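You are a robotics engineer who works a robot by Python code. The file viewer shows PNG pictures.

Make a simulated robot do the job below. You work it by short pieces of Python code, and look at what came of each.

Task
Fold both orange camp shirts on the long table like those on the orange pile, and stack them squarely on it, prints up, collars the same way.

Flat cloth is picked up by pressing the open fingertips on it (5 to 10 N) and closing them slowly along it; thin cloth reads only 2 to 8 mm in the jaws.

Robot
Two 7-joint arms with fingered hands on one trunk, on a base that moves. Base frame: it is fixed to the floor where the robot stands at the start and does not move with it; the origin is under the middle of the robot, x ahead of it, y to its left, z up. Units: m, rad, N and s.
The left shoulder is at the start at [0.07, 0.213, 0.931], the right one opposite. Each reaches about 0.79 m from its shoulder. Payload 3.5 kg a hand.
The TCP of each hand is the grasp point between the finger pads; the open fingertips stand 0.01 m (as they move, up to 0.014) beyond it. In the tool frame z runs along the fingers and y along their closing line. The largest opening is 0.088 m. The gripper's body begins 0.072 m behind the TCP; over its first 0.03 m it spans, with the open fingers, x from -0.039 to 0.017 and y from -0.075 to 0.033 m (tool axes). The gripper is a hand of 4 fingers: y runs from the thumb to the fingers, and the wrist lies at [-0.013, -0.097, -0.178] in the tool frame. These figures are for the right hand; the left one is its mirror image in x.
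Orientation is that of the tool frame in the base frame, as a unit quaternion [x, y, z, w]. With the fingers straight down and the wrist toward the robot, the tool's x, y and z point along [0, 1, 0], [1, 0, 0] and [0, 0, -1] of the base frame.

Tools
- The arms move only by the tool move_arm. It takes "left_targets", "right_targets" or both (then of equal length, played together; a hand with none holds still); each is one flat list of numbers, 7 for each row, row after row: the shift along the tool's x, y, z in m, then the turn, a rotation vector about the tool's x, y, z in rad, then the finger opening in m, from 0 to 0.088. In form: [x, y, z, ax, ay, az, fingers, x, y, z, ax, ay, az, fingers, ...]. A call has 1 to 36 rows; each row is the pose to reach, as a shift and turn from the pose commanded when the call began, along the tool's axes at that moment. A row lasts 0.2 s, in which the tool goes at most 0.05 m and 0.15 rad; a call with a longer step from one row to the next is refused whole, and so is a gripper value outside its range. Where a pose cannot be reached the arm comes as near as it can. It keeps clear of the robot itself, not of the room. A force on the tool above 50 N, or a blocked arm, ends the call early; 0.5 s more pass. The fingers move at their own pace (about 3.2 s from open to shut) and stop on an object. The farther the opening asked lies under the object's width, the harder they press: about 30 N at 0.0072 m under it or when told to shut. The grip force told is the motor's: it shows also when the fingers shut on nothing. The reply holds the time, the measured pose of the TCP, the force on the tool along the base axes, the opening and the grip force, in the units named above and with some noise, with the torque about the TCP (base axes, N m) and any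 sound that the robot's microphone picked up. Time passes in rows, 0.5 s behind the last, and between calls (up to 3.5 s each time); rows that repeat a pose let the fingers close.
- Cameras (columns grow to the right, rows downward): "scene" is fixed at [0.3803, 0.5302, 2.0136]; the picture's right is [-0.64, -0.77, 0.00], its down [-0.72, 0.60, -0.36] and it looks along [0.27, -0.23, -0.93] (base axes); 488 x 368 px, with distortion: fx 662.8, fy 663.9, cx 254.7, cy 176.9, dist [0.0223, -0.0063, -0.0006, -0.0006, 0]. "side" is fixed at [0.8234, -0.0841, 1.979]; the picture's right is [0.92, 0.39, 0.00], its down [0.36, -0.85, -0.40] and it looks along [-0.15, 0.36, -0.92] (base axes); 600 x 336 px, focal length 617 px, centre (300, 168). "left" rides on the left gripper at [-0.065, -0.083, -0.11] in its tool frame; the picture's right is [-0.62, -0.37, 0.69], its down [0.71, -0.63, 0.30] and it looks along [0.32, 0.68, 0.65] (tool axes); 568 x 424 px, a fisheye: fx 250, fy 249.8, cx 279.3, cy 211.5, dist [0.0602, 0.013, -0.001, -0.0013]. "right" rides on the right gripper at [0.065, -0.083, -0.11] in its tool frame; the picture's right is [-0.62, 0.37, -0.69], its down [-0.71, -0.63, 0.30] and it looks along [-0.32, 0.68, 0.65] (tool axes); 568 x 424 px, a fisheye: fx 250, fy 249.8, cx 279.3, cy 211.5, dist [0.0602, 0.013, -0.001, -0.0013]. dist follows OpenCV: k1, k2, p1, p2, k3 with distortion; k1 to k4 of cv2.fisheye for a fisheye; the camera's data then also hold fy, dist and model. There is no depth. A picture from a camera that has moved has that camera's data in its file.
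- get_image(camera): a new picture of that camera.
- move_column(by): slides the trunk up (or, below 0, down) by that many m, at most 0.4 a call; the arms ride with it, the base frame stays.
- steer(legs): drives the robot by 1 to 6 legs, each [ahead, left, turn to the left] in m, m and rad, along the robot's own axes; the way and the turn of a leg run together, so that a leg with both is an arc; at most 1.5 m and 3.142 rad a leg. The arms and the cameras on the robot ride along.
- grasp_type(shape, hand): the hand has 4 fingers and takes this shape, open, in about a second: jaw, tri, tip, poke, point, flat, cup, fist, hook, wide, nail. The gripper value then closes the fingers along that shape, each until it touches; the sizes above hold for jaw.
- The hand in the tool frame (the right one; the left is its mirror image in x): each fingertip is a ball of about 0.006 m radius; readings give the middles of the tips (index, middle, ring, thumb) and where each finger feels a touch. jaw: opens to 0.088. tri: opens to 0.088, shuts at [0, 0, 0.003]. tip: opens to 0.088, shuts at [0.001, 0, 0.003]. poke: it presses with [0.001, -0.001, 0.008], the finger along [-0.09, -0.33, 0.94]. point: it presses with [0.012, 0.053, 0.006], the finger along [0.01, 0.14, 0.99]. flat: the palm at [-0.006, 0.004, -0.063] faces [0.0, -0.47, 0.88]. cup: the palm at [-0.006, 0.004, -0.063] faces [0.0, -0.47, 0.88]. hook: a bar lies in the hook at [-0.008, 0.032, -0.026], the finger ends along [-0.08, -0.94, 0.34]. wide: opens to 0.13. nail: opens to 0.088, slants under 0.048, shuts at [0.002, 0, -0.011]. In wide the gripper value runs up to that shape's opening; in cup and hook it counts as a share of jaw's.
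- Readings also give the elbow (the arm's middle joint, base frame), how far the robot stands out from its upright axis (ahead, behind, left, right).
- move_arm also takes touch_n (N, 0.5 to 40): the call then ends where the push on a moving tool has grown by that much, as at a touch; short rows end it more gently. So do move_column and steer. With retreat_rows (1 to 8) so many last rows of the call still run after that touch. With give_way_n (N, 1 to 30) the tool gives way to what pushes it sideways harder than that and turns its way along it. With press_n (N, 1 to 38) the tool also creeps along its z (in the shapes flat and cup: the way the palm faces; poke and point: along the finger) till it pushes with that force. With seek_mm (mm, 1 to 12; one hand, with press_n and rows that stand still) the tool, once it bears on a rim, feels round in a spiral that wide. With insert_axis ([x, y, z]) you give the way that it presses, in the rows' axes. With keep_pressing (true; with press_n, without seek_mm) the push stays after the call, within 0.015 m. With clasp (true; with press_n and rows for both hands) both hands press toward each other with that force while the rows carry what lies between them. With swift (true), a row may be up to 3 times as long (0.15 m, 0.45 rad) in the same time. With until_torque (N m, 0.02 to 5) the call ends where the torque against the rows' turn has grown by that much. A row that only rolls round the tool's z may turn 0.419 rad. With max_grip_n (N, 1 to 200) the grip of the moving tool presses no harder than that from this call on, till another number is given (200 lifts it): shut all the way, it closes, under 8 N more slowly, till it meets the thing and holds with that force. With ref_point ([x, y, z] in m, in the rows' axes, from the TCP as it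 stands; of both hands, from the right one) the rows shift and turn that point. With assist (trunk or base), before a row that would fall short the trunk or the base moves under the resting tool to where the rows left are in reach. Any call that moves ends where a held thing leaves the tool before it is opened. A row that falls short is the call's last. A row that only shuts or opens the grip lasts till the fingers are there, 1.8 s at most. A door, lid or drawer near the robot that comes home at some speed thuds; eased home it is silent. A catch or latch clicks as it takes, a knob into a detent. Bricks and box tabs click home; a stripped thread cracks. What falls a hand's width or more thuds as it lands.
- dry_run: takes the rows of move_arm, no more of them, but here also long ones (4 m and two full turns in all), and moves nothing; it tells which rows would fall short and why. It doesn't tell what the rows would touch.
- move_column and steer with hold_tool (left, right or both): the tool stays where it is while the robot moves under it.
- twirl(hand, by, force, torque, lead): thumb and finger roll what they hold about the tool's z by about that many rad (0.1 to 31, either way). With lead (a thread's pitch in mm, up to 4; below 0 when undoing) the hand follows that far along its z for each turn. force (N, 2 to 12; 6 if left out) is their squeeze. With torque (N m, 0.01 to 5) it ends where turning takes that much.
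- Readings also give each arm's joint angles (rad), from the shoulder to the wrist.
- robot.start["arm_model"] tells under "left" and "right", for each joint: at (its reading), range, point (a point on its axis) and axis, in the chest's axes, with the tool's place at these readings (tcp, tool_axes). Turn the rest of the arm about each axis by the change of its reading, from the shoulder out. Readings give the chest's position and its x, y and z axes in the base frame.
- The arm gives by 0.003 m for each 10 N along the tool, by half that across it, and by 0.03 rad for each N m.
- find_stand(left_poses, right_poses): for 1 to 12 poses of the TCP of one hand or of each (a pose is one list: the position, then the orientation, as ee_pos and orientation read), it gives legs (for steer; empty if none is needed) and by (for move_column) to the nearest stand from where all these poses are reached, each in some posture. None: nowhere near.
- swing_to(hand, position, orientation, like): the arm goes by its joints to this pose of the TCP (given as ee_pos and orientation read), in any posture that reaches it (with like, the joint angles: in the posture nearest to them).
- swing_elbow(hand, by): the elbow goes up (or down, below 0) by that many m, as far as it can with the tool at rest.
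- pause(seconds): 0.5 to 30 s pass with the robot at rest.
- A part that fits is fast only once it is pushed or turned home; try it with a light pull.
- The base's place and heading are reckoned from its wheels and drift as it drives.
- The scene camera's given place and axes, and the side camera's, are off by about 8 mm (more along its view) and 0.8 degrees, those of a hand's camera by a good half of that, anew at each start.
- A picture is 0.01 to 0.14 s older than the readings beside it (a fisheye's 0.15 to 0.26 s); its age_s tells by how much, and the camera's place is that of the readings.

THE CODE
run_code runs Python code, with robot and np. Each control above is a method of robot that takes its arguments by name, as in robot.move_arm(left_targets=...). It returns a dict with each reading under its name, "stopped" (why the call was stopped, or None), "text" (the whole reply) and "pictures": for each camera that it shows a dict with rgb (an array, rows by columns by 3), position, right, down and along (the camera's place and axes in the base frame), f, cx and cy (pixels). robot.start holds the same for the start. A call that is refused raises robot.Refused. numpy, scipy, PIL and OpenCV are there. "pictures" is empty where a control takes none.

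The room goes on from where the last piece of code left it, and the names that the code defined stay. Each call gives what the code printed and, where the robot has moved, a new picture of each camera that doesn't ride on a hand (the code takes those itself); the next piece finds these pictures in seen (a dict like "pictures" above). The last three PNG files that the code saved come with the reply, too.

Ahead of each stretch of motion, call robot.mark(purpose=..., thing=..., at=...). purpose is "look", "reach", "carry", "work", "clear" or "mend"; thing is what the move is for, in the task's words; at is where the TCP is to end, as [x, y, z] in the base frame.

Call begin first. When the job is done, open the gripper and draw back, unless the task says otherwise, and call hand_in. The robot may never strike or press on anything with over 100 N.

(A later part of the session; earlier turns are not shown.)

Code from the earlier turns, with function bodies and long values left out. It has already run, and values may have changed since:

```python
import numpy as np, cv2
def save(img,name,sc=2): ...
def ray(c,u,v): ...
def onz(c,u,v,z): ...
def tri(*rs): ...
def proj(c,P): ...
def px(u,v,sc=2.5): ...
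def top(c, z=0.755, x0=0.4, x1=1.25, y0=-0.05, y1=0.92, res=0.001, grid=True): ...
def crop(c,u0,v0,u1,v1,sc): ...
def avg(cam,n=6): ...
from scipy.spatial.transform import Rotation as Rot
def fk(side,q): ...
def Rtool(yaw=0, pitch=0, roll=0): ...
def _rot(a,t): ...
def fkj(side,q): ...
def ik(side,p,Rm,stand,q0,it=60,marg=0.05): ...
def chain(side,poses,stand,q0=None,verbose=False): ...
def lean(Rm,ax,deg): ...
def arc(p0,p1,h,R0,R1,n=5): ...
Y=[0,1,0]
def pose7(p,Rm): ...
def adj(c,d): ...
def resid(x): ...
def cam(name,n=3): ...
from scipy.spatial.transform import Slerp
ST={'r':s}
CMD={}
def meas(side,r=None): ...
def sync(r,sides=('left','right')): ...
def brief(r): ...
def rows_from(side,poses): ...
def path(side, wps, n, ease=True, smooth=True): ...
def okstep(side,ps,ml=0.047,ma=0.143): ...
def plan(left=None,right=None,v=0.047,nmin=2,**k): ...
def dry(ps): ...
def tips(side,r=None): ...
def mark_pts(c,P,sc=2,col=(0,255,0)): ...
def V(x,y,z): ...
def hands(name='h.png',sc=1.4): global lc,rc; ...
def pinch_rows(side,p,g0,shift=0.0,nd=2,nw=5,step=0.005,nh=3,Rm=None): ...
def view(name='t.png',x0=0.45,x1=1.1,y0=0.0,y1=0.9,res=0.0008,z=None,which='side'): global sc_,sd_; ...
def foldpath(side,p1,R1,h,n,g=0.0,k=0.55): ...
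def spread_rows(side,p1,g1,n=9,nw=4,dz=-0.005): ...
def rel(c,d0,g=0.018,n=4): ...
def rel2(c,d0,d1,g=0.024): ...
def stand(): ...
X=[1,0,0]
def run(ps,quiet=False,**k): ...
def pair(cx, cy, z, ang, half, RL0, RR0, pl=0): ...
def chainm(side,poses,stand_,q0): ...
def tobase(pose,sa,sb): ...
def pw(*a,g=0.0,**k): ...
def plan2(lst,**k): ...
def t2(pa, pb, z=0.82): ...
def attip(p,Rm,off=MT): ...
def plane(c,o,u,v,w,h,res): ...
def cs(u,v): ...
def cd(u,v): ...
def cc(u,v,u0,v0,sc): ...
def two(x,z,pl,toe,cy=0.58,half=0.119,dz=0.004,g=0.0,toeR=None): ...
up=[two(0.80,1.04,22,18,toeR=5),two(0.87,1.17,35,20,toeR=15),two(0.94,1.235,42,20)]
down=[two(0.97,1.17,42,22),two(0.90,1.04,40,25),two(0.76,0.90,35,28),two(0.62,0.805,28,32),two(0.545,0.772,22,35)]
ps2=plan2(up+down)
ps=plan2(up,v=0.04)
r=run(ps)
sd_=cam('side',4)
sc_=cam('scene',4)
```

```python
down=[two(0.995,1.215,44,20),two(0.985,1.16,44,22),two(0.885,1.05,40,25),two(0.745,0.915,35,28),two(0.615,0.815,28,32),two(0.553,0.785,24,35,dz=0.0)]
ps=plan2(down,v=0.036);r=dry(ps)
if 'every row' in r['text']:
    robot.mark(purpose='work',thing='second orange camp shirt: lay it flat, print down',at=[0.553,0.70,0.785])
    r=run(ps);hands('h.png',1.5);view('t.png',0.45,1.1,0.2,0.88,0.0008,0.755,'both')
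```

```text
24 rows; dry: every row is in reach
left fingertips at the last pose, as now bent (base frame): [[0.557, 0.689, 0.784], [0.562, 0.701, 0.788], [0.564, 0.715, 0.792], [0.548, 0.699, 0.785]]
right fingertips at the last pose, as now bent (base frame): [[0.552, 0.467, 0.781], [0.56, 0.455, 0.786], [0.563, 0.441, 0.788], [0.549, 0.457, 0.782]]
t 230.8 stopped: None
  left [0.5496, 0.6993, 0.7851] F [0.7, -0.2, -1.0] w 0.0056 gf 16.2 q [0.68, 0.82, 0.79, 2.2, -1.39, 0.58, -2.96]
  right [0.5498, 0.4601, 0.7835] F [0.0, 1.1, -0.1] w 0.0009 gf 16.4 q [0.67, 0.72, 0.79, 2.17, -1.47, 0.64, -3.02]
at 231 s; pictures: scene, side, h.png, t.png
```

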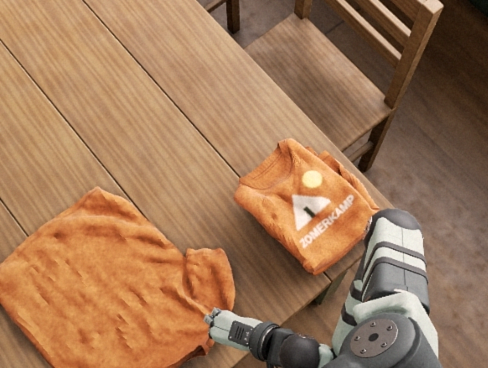

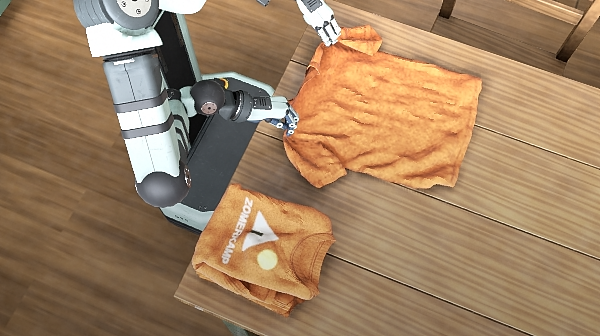

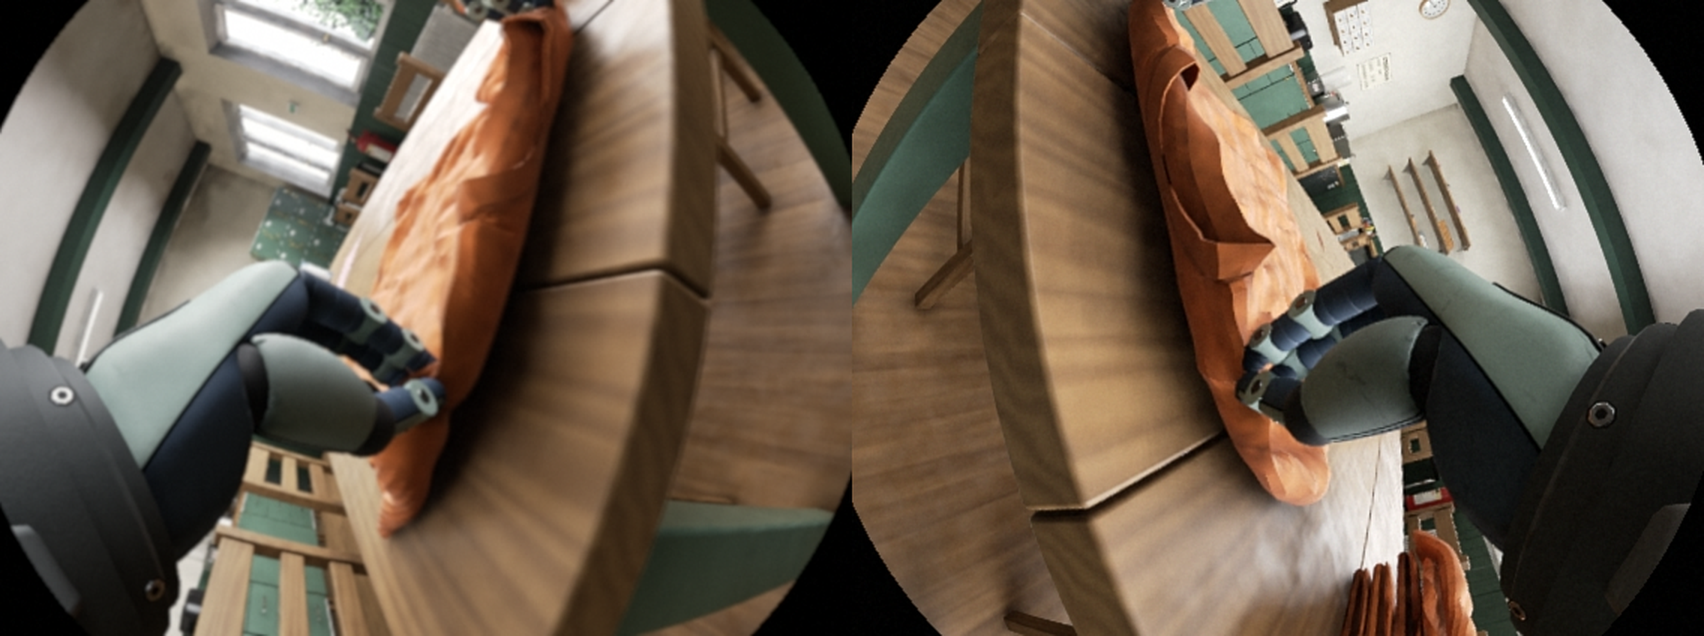

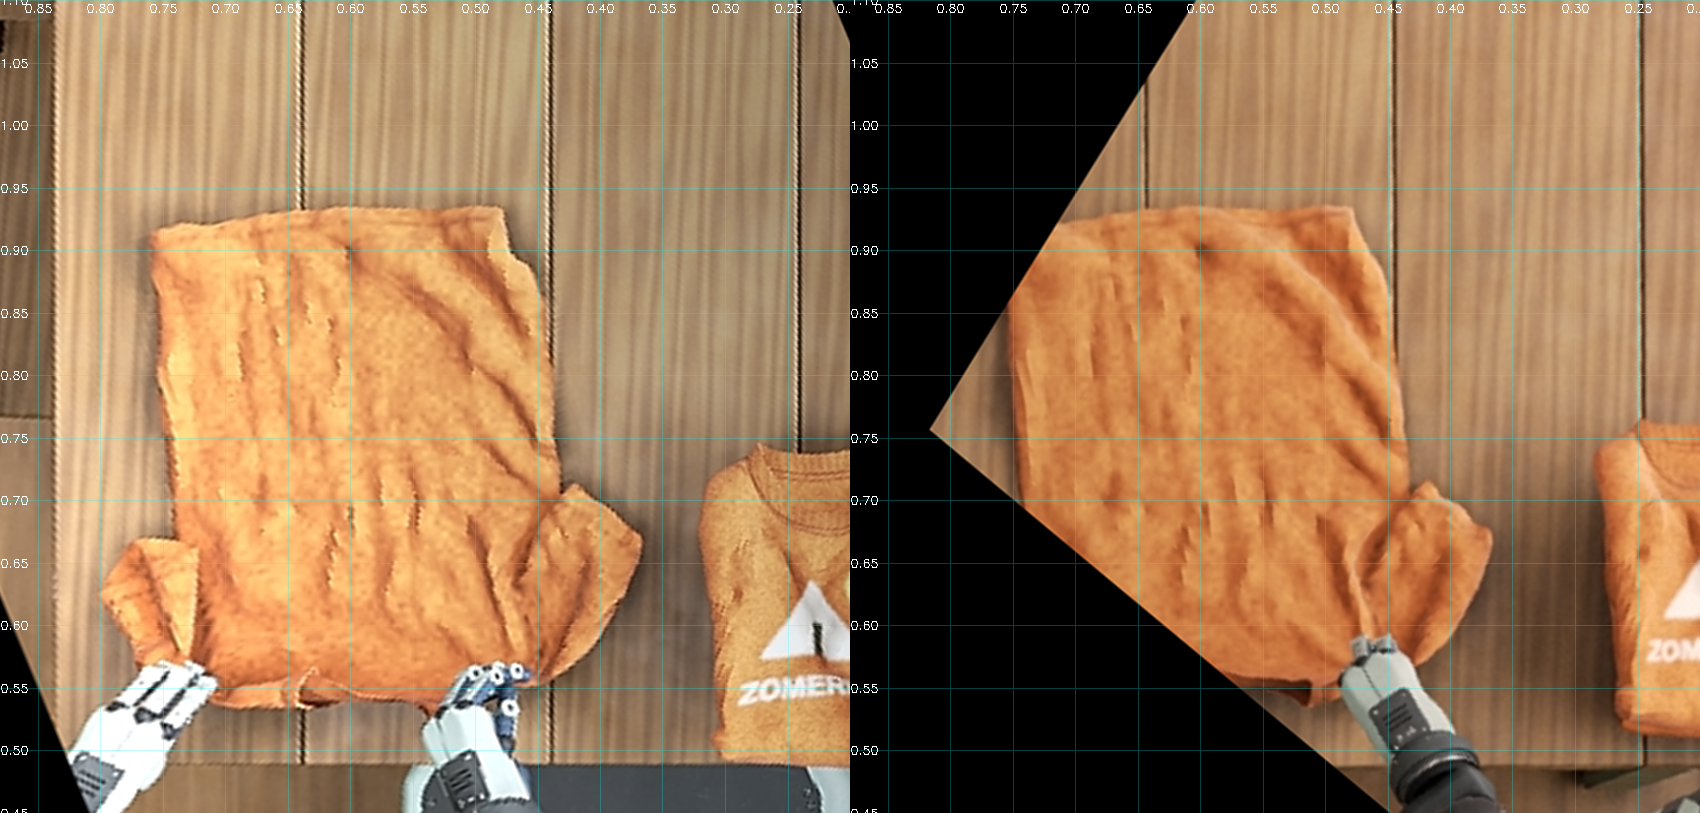

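```python
fin=two(0.535,0.768,22,35,dz=0.0,half=0.12)
ps=plan2([fin],v=0.012)
for sd,c,s in(('left',fin[0],1),('right',fin[1],-1)):
    ps[sd]+=[(c[0],c[1],0.012),(c[0]+V(-0.002,0,0.002),c[1],0.026),(c[0]+V(-0.004,0,0.005),c[1],0.026),(c[0]+V(-0.004,0.002*s,0.02),c[1],0.026),(c[0]+V(0.004,0.006*s,0.045),c[1],0.026),(c[0]+V(0.016,0.01*s,0.075),c[1],0.026),(c[0]+V(0.025,0.012*s,0.095),c[1],0.026)]
r=dry(ps)
if 'every row' in r['text']:
    robot.mark(purpose='clear',thing='second orange camp shirt',at=(fin[0][0]+V(0.025,0.012,0.095)).tolist())
    r=run(ps);hands('h.png',1.5);view('t.png',0.45,1.0,0.28,0.88,0.0007,0.755,'both')
```

```text
10 rows; dry: left hand would fall short: row 8, 9, 10 (row 8: joint 5, 7 at its end (1 is at the shoulder); short by 0.027 m and 0.0 rad; the last pose is in reach with the trunk moved by 0.05 m; with assist the robot looks for a place from which the rows are in reach)
right hand would fall short: row 7, 8, 9, 10 (row 7: joint 5, 7 at its end (1 is at the shoulder); short by 0.017 m and 0.0 rad; the last pose is in reach with the trunk moved by 0.05 m; with assist the robot looks for a place from which the rows are in reach)
left fingertips at the last pose, as now bent (base frame): [[0.56, 0.702, 0.862], [0.565, 0.714, 0.865], [0.567, 0.728, 0.869], [0.55, 0.712, 0.862]]
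right fingertips at the last pose, as now bent (base frame): [[0.554, 0.454, 0.86], [0.562, 0.442, 0.865], [0.565, 0.428, 0.867], [0.551, 0.444, 0.862]]
at 231 s; pictures: scene, side
```

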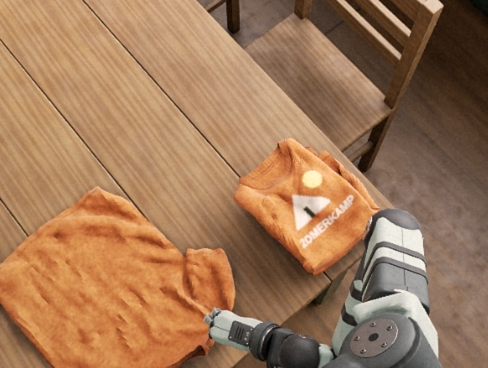

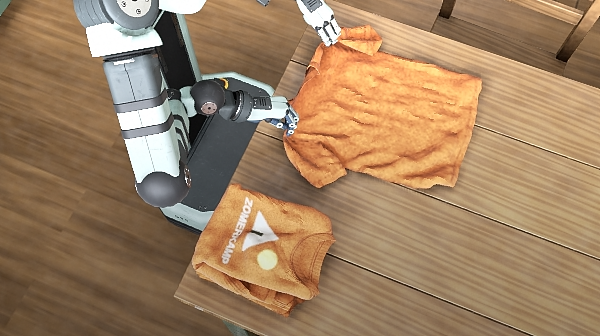

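```python
ps=plan2([fin],v=0.012)
for sd,c,s in(('left',fin[0],1),('right',fin[1],-1)):
    Rr=lambda pl:lean(Rtool(-35*s),Y,-pl)
    ps[sd]+=[(c[0],c[1],0.012),(c[0]+V(-0.002,0,0.002),c[1],0.026),(c[0]+V(-0.004,0,0.005),Rr(20),0.026),(c[0]+V(-0.004,0.002*s,0.02),Rr(15),0.026),(c[0]+V(0.004,0.008*s,0.045),Rr(9),0.026),(c[0]+V(0.016,0.018*s,0.075),Rr(3),0.026),(c[0]+V(0.025,0.025*s,0.095),Rr(0),0.026)]
r=dry(ps)
if 'every row' in r['text']:
    robot.mark(purpose='clear',thing='second orange camp shirt',at=(fin[0][0]+V(0.025,0.025,0.095)).tolist())
    r=run(ps);hands('h.png',1.5);view('t.png',0.45,1.0,0.28,0.88,0.0007,0.755,'both')
```

```text
10 rows; dry: left hand would fall short: row 10 (row 10: joint 4 at its end (1 is at the shoulder); short by 0.018 m and 0.035 rad; the last pose is in reach with the trunk moved by 0.05 m; with assist the robot looks for a place from which the rows are in reach)
right hand would fall short: row 10 (row 10: joint 4 at its end (1 is at the shoulder); short by 0.017 m and 0.035 rad; the last pose is in reach with the trunk moved by 0.05 m; with assist the robot looks for a place from which the rows are in reach)
left fingertips at the last pose, as now bent (base frame): [[0.559, 0.715, 0.859], [0.564, 0.727, 0.86], [0.568, 0.741, 0.863], [0.55, 0.725, 0.863]]
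right fingertips at the last pose, as now bent (base frame): [[0.553, 0.441, 0.86], [0.562, 0.429, 0.861], [0.566, 0.415, 0.862], [0.551, 0.431, 0.862]]
at 231 s; pictures: scene, side
```

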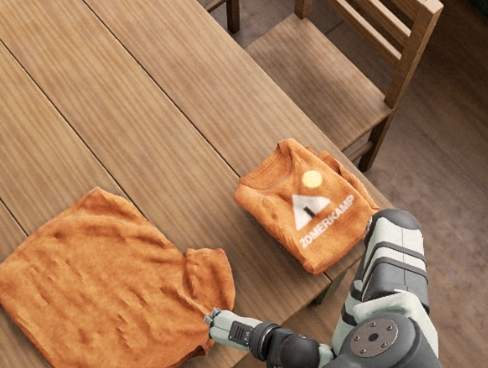

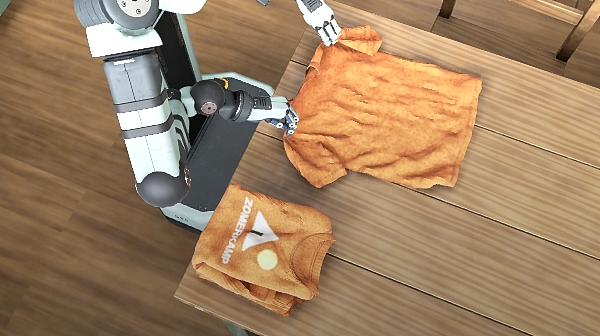

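```python
for sd,c,s in(('left',fin[0],1),('right',fin[1],-1)):
    Rr=lambda pl:lean(Rtool(-35*s),Y,-pl)
    ps[sd]=ps[sd][:-2]+[(c[0]+V(0.022,0.018*s,0.07),Rr(4),0.026),(c[0]+V(0.042,0.028*s,0.08),Rr(0),0.026)]
r=dry(ps)
if 'every row' in r['text']:
    robot.mark(purpose='clear',thing='second orange camp shirt',at=ps['left'][-1][0].tolist())
    r=run(ps);hands('h.png',1.5);view('t.png',0.45,1.0,0.28,0.88,0.0007,0.755,'both')
```

```text
10 rows; dry: every row is in reach
left fingertips at the last pose, as now bent (base frame): [[0.576, 0.718, 0.844], [0.581, 0.73, 0.845], [0.585, 0.744, 0.848], [0.567, 0.728, 0.848]]
right fingertips at the last pose, as now bent (base frame): [[0.569, 0.438, 0.845], [0.579, 0.426, 0.846], [0.583, 0.412, 0.847], [0.568, 0.428, 0.847]]
t 234.6 stopped: None
  left [0.569, 0.7284, 0.8489] F [0.2, -0.4, 0.0] w 0.0245 gf 0.0 q [1.49, 1.15, 0.83, 2.46, 0.17, 0.79, -1.62]
  right [0.5697, 0.4311, 0.849] F [0.2, -0.1, -0.2] w 0.0264 gf 0.2 q [1.62, 0.97, 0.64, 2.46, 0.05, 0.86, -1.52]
at 235 s; pictures: scene, side, h.png, t.png
```

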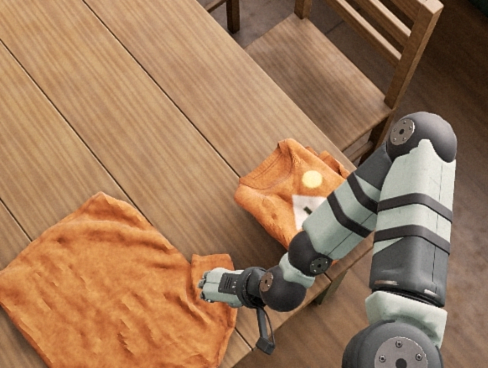

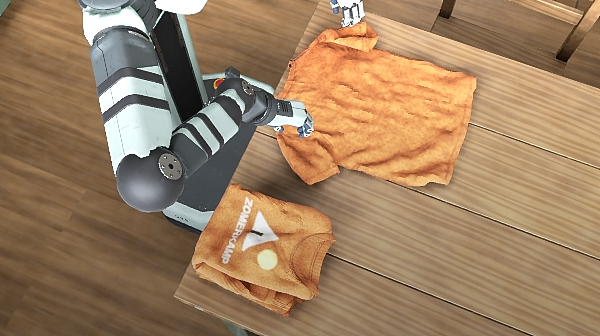

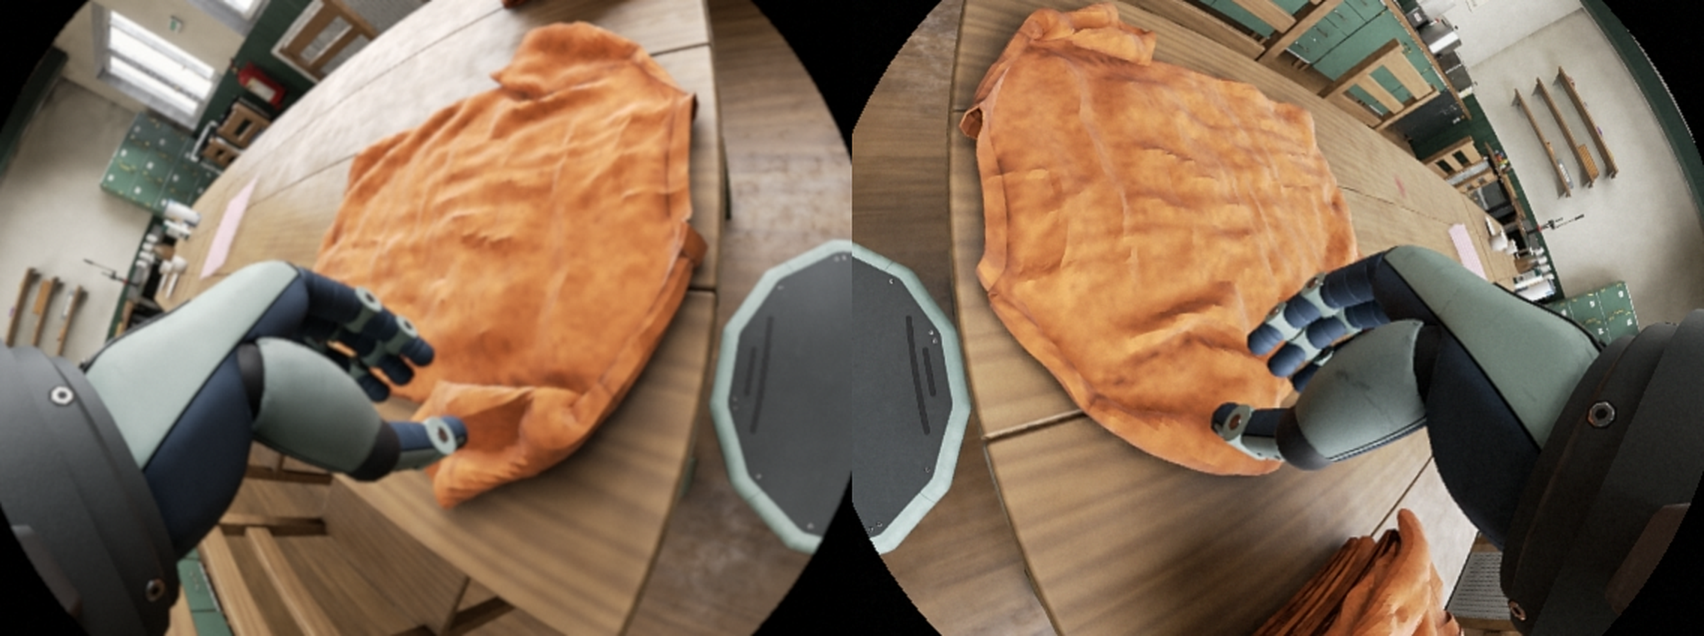

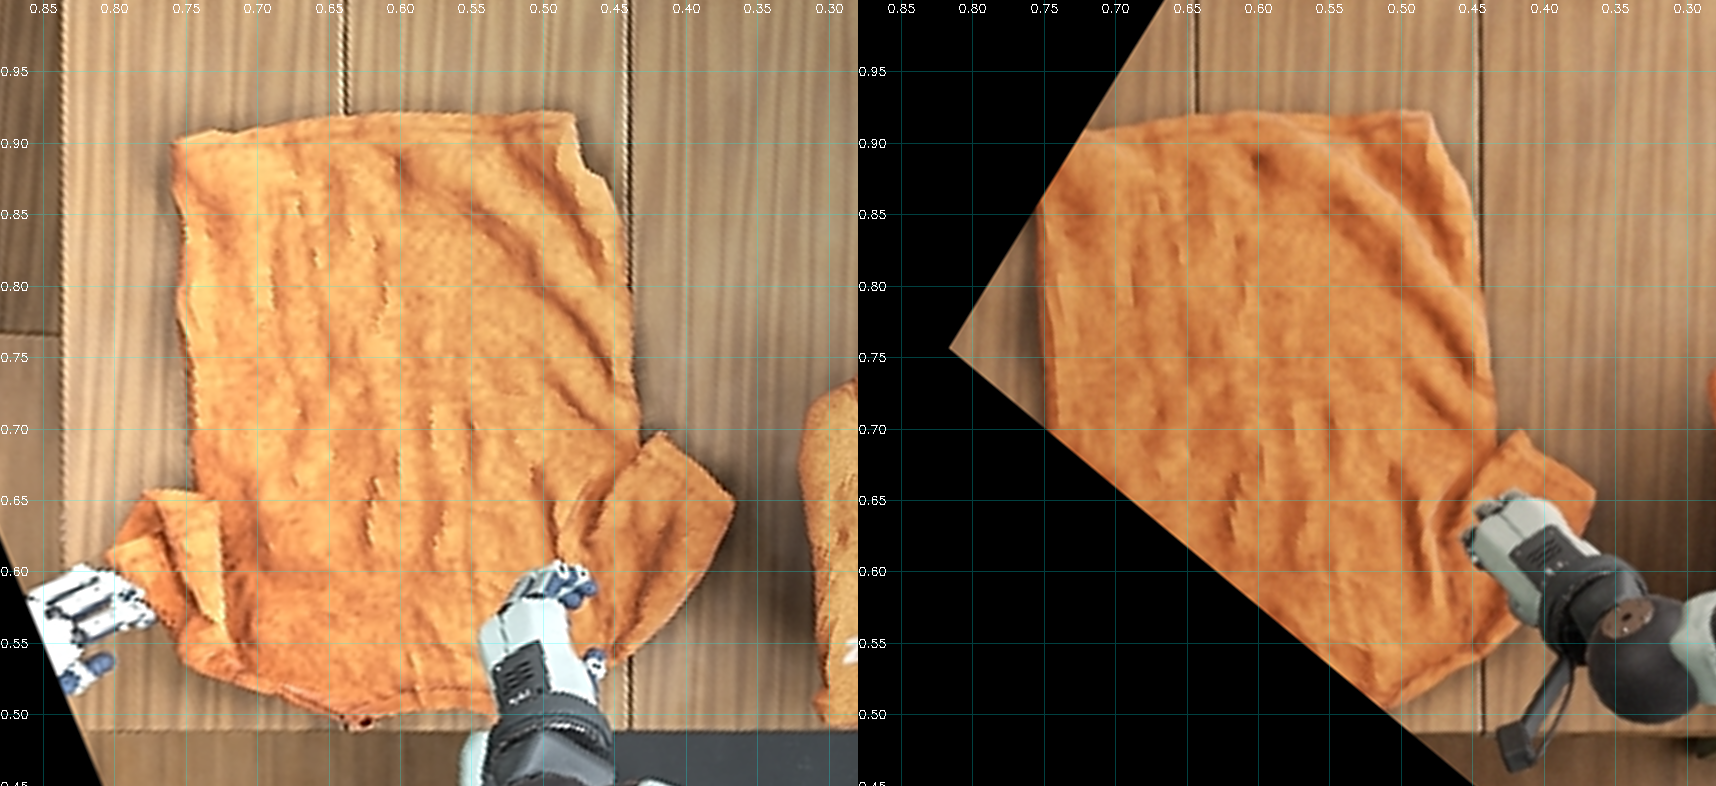

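```python
sd_=cam('side',8);sc_=cam('scene',8);lc=avg('left',6);rc=avg('right',6)
A=dict(x0=0.49,x1=0.72,y0=0.66,y1=0.85,res=0.0003)
save(np.hstack([top(sd_,0.765,**A),top(lc,0.765,**A),top(rc,0.765,**A)]),'t.png',1)
up_=lambda a,s:cv2.resize(np.ascontiguousarray(a),None,fx=s,fy=s,interpolation=cv2.INTER_CUBIC)
save(np.hstack([up_(lc['rgb'][220:360,250:430],5),up_(rc['rgb'][0:100,70:220],7)[:700]]),'h.png',1)
save(up_(sd_['rgb'][10:200,260:490],6),'m.png',1)
```

```text
at 235 s; pictures: t.png, h.png, m.png
```

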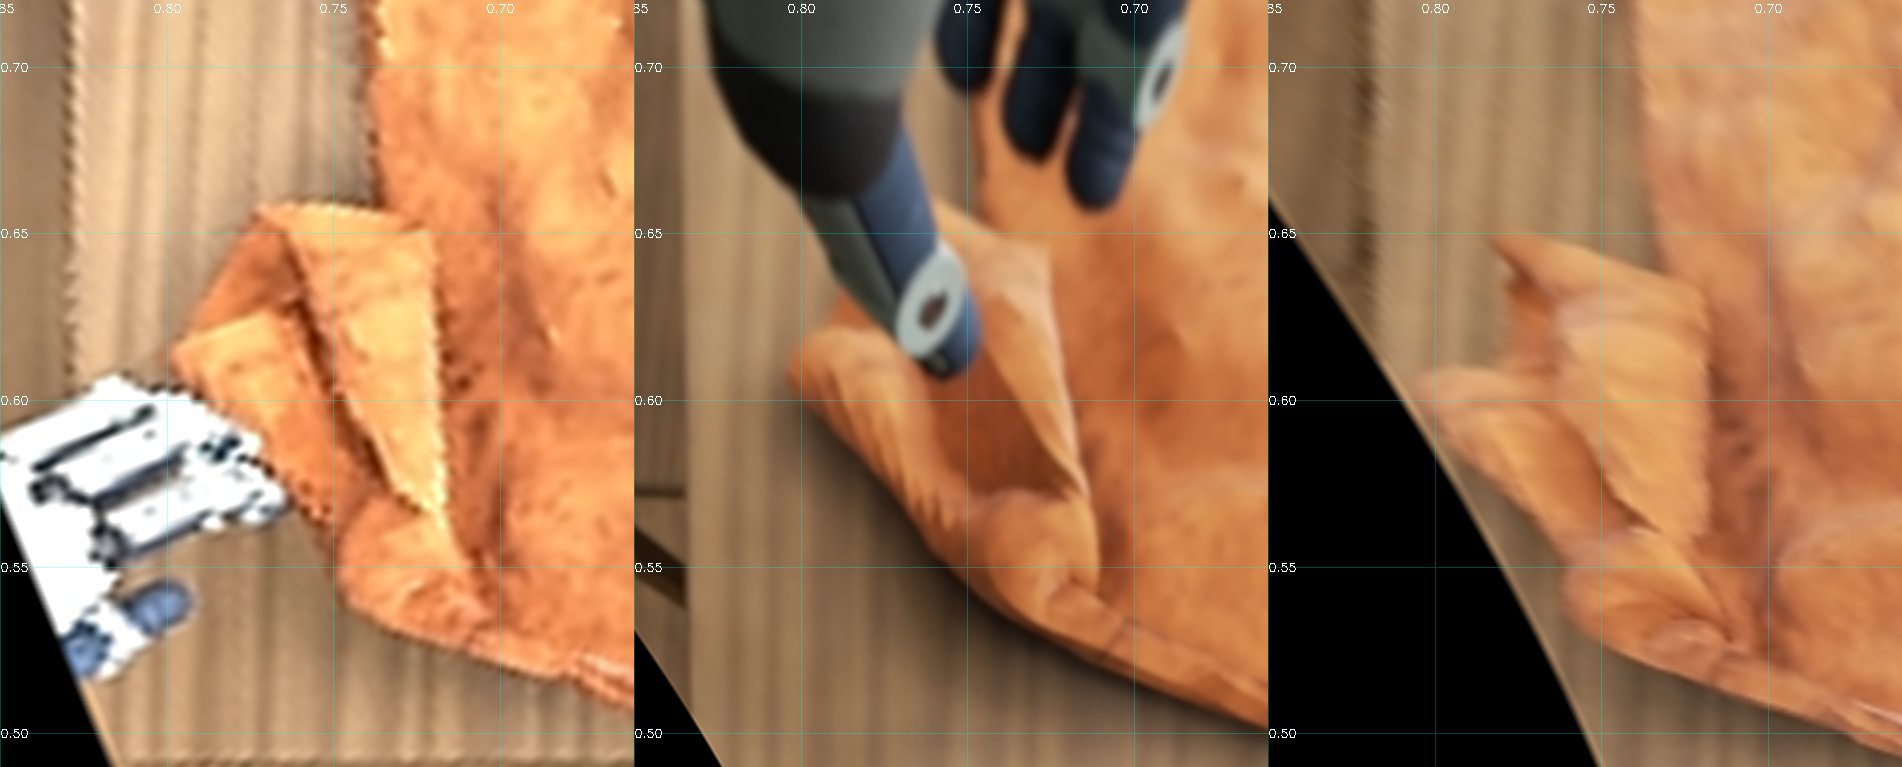

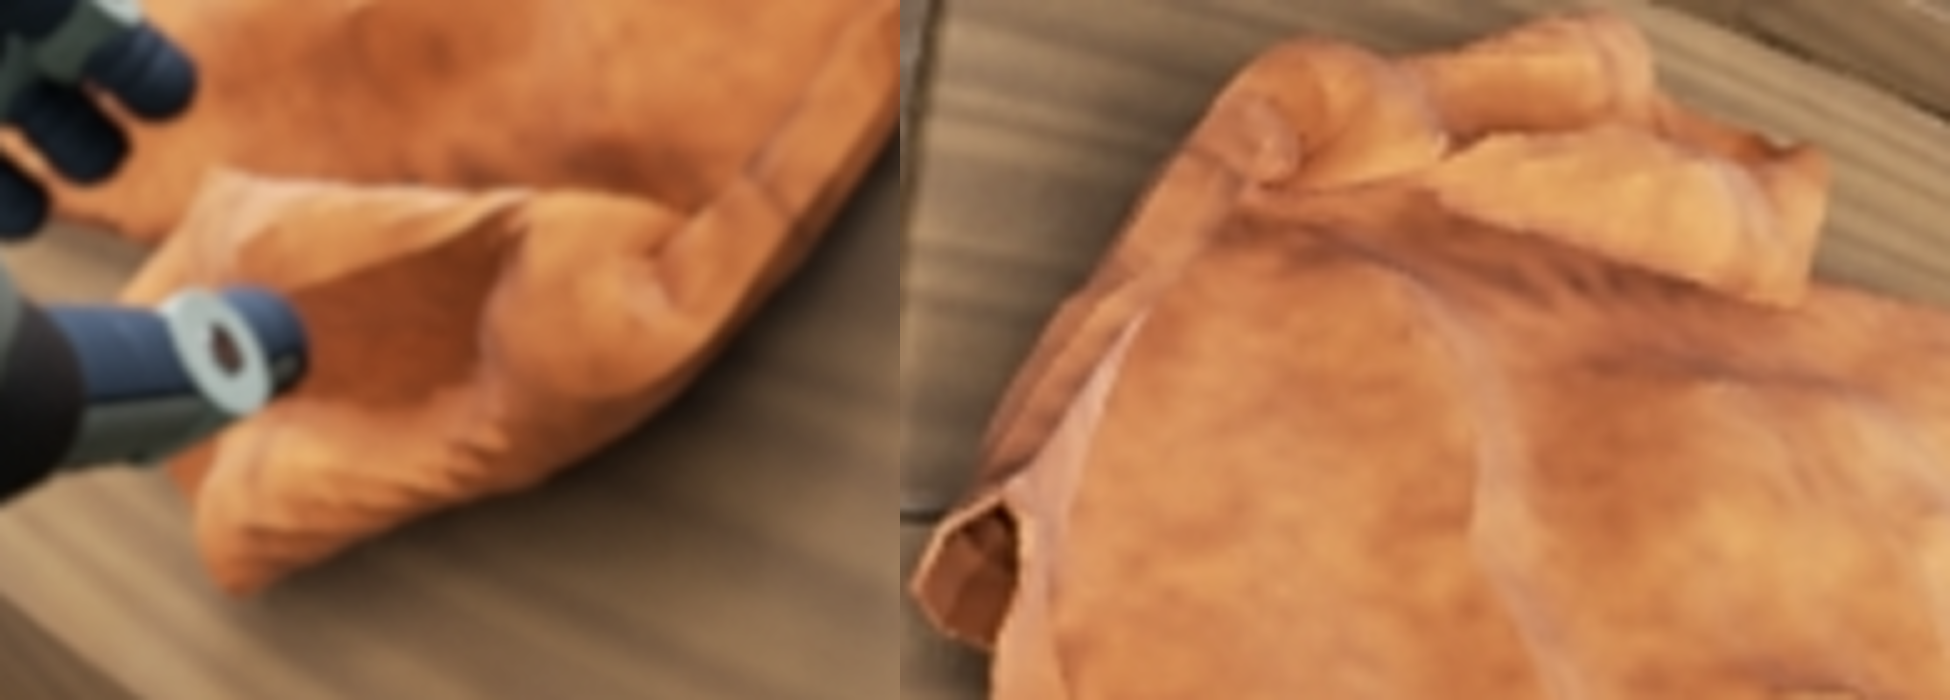

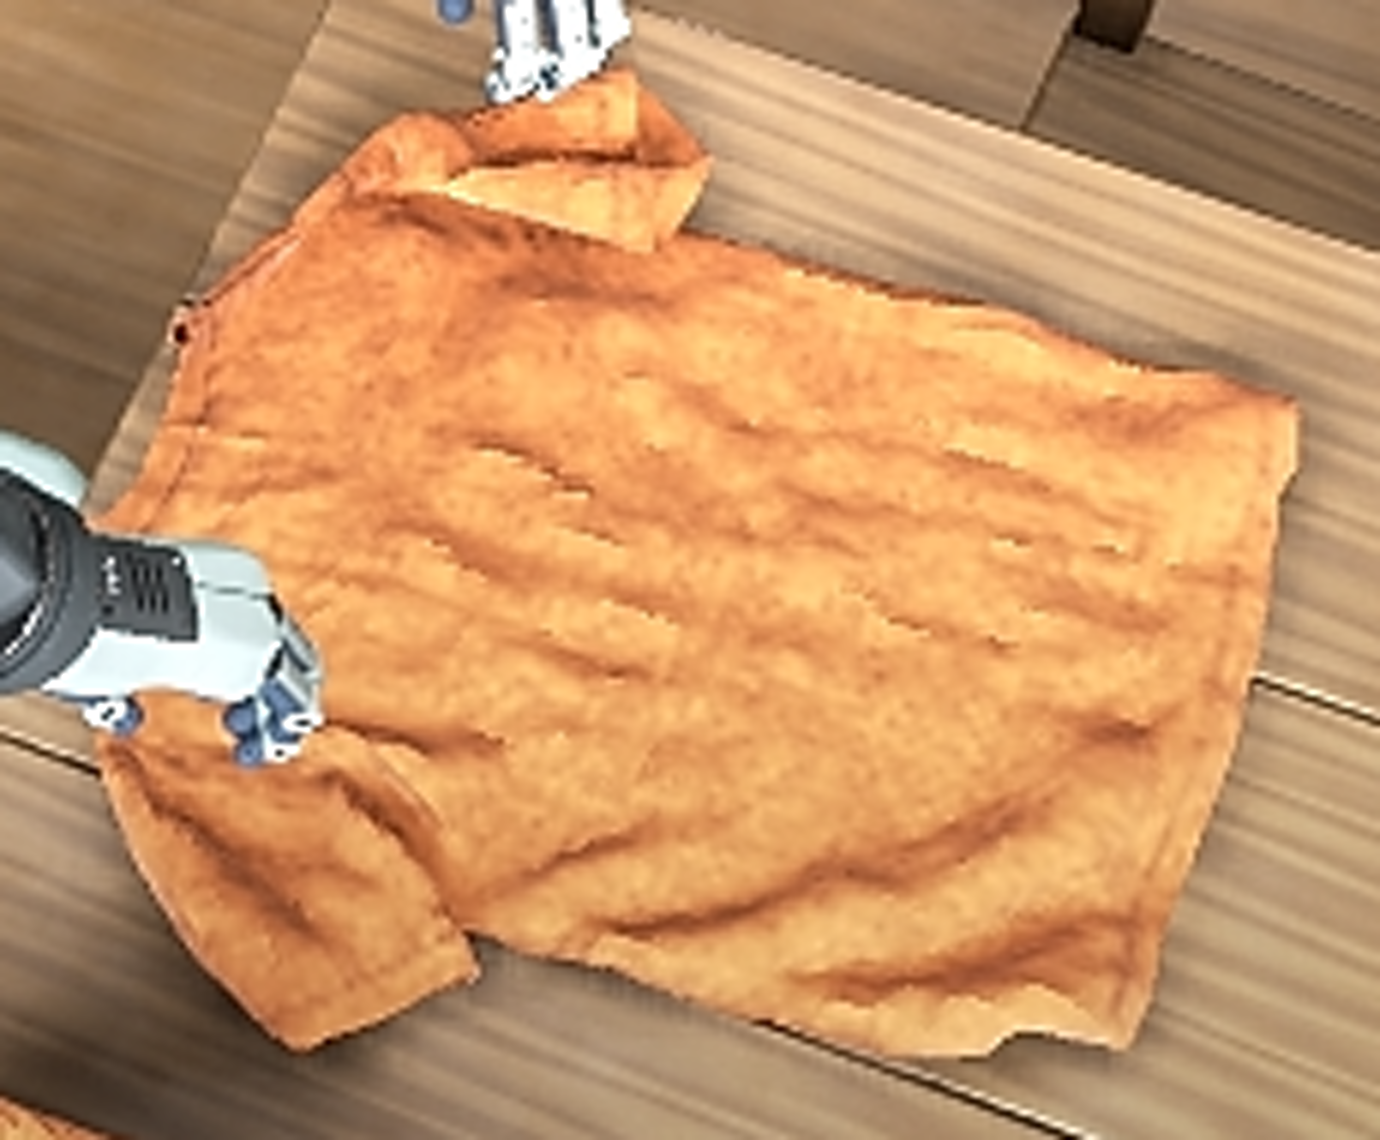

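```python
ql=np.array(ST['r']['left_joint angles']);qr=np.array(ST['r']['right_joint angles'])
def seq(side,wps,st,q0,n=4):
    p,Rm=CMD[side];out=[]
    for q,Rq in wps:
        sl=Slerp([0,1],Rot.from_matrix([Rm,Rq]))
        for t in np.arange(1,n+1)/n: out.append((p*(1-t)+np.array(q)*t,sl(t).as_matrix()))
        p,Rm=np.array(q),Rq
    return chainm(side,out,st,q0)
for st in [(0.256,0.569,0,1.21),(0.256,0.569,0,1.10)]:
  print(st)
  for yaw in (-120,-90,-60,-30,0,30,60):
    s=np.sign(yaw) if yaw else 1
    a=seq('left',[((0.63,0.775,0.76),Rtool(yaw)),((0.63,0.81,0.78),Rtool(yaw)),((0.63,0.68,0.84),Rtool(yaw)),((0.63,0.54,0.785),lean(Rtool(yaw),X,25))],st,ql)
    b=seq('right',[((0.665,0.395,0.76),Rtool(-yaw)),((0.64,0.355,0.78),Rtool(-yaw)),((0.64,0.49,0.84),Rtool(-yaw)),((0.63,0.625,0.79),lean(Rtool(-yaw),X,-25))],st,qr)
    c=seq('left',[((0.885,0.745,0.76),Rtool(yaw)),((0.89,0.69,0.80),Rtool(yaw)),((0.895,0.63,0.775),lean(Rtool(yaw),X,25))],st,ql)
    d=seq('right',[((0.895,0.475,0.76),Rtool(-yaw)),((0.90,0.52,0.80),Rtool(-yaw)),((0.90,0.58,0.775),lean(Rtool(-yaw),X,-25))],st,qr)
    print(yaw,' '.join('%.3f/%.2f'%(k[0],k[1]) for k in(a,b,c,d)))
print(lean(Rtool(0),X,25)[:,2])
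```

```text
(0.256, 0.569, 0, 1.21)
-120 0.000/0.22 0.000/0.10 0.093/0.05 0.116/0.05
-90 0.000/0.22 0.000/0.23 0.047/0.22 0.069/0.11
-60 0.000/0.19 0.000/0.20 0.008/0.16 0.061/0.05
-30 0.000/0.08 0.000/0.07 0.000/0.09 0.031/0.05
0 0.045/0.05 0.058/0.05 0.000/0.11 0.026/0.05
30 0.038/0.05 0.121/0.05 0.042/0.09 0.132/0.07
60 0.084/0.05 0.083/0.05 0.090/0.09 0.173/0.18
(0.256, 0.569, 0, 1.1)
-120 0.007/0.05 0.003/0.05 0.063/0.20 0.086/0.10
-90 0.016/0.05 0.012/0.05 0.019/0.05 0.042/0.10
-60 0.025/0.05 0.020/0.05 0.000/0.16 0.010/0.05
-30 0.033/0.05 0.027/0.05 0.000/0.13 0.009/0.05
0 0.045/0.05 0.060/0.05 0.000/0.10 0.000/0.05
30 0.101/0.05 0.117/0.05 0.000/0.05 0.025/0.05
60 0.139/0.05 0.156/0.05 0.027/0.05 0.068/0.05
[ 0.          0.42261826 -0.90630779]
at 235 s; pictures: none, as the robot has not moved
```

```python
pl=V(0.635,0.785,0.822);pr=V(0.662,0.403,0.822)
ps=plan(left=[(pl,Rtool(-105),0.03)],right=[(pr,Rtool(105),0.028)],v=0.035)
r=dry(ps)
if 'every row' in r['text']:
    robot.mark(purpose='reach',thing='sleeves of the second orange camp shirt',at=pl.tolist())
    r=run(ps);lc0,rc0=lc,rc;hands('h.png',1.5);view('t.png',0.45,1.0,0.28,0.88,0.0007,0.765,'both')
```

```text
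11 rows; dry: every row is in reach
left fingertips at the last pose, as now bent (base frame): [[0.622, 0.769, 0.819], [0.635, 0.764, 0.819], [0.648, 0.761, 0.822], [0.636, 0.804, 0.819]]
right fingertips at the last pose, as now bent (base frame): [[0.648, 0.419, 0.818], [0.663, 0.424, 0.818], [0.675, 0.427, 0.82], [0.663, 0.384, 0.819]]
t 237.3 stopped: None
  left [0.6305, 0.7855, 0.822] F [0.3, -0.2, -0.1] w 0.0286 gf 0.1 q [1.69, 0.92, 0.78, 1.77, 0.51, -0.48, -2.52]
  right [0.6583, 0.4035, 0.8207] F [-0.1, 0.0, 0.1] w 0.0281 gf 0.1 q [1.76, 0.66, 0.58, 1.71, 0.22, -0.51, -2.28]
at 237 s; pictures: scene, side, h.png, t.png
```

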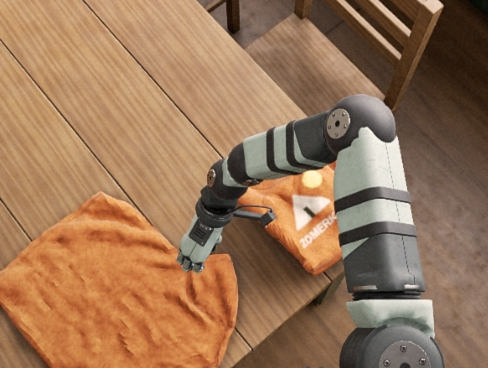

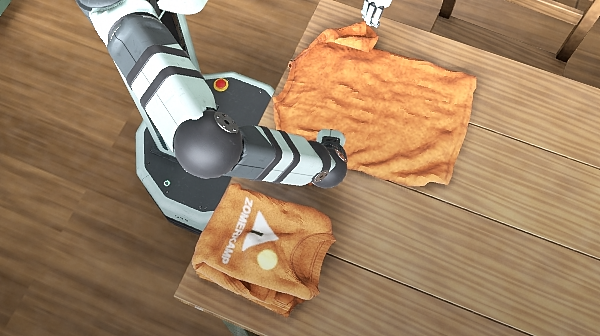

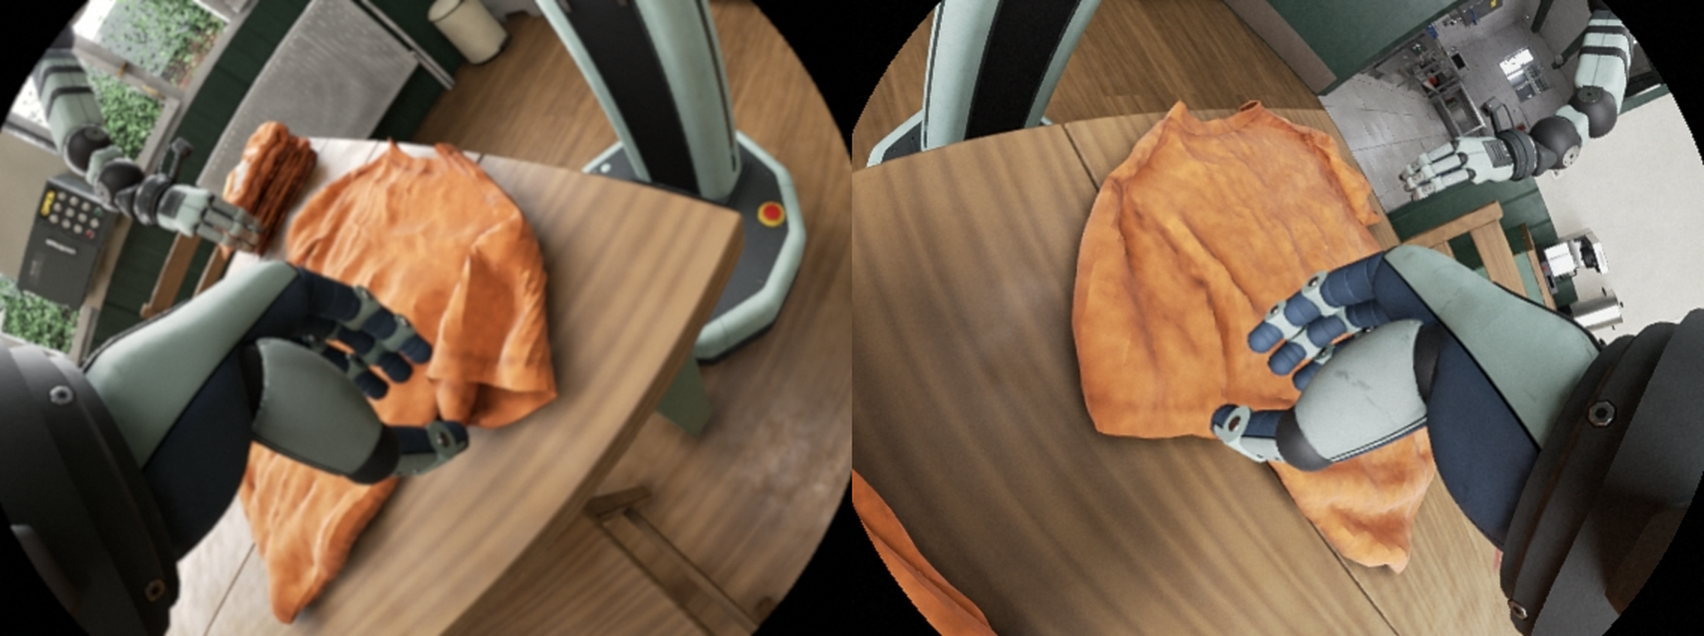

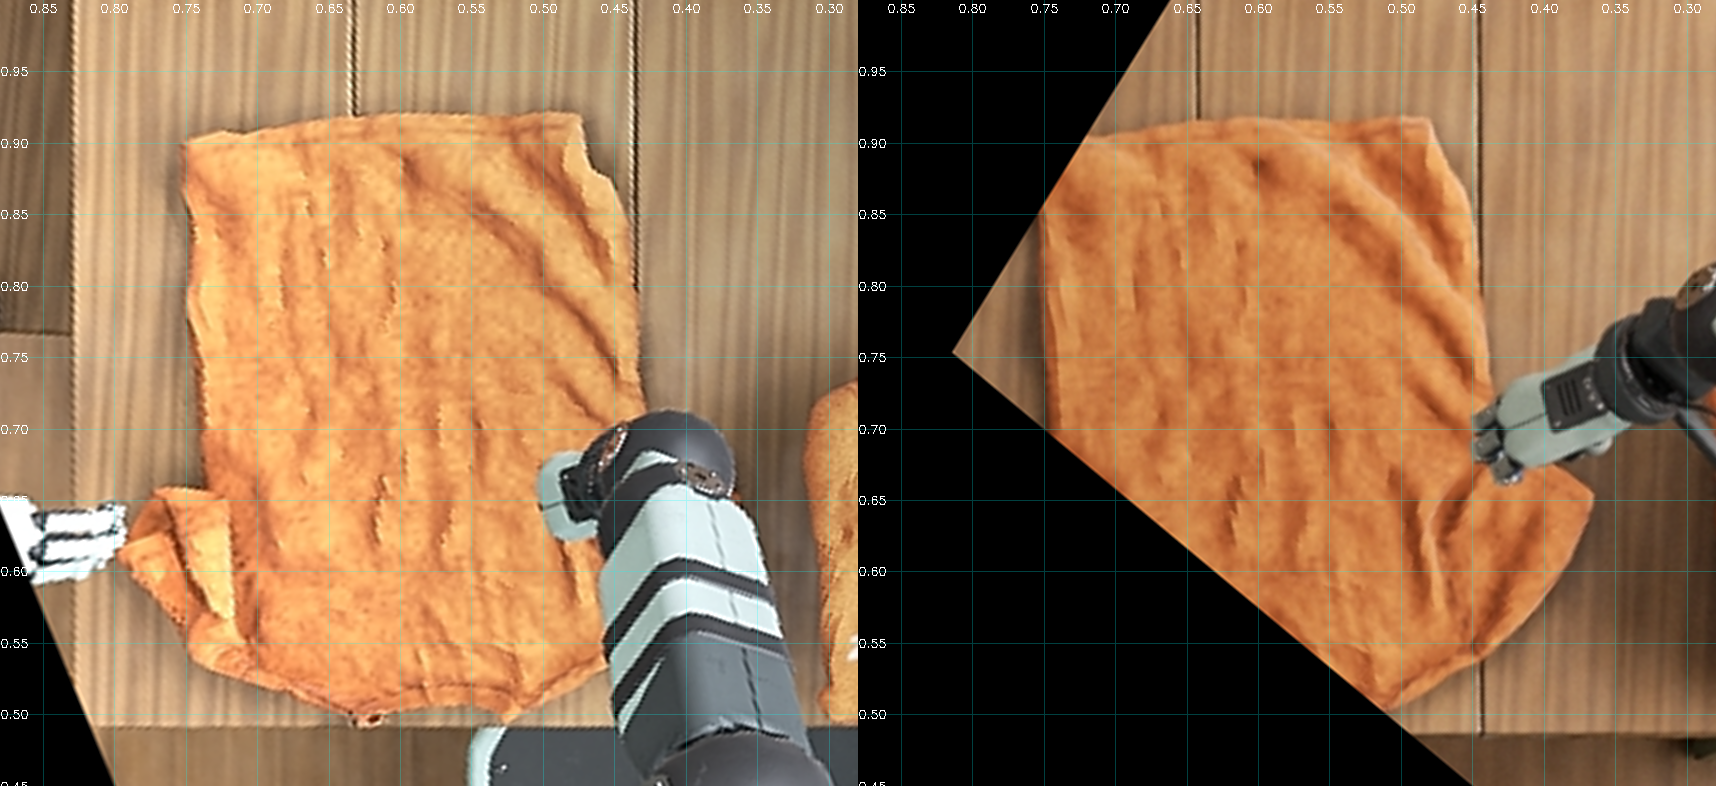

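```python
lc=avg('left',8);rc=avg('right',8)
save(up_(lc['rgb'][120:310,240:400],6),'m.png',1)
A=dict(x0=0.49,x1=0.72,y0=0.66,y1=0.85,res=0.0003);B=dict(x0=0.52,x1=0.75,y0=0.33,y1=0.52,res=0.0003)
save(np.hstack([top(lc,0.765,**A),top(rc,0.758,**B),top(sc_,0.758,**B)]),'t.png',1)
print(lc['position'],rc['position'])
```

```text
[0.5888 0.8822 0.9319] [0.6185 0.3055 0.9303]
at 237 s; pictures: m.png, t.png
```

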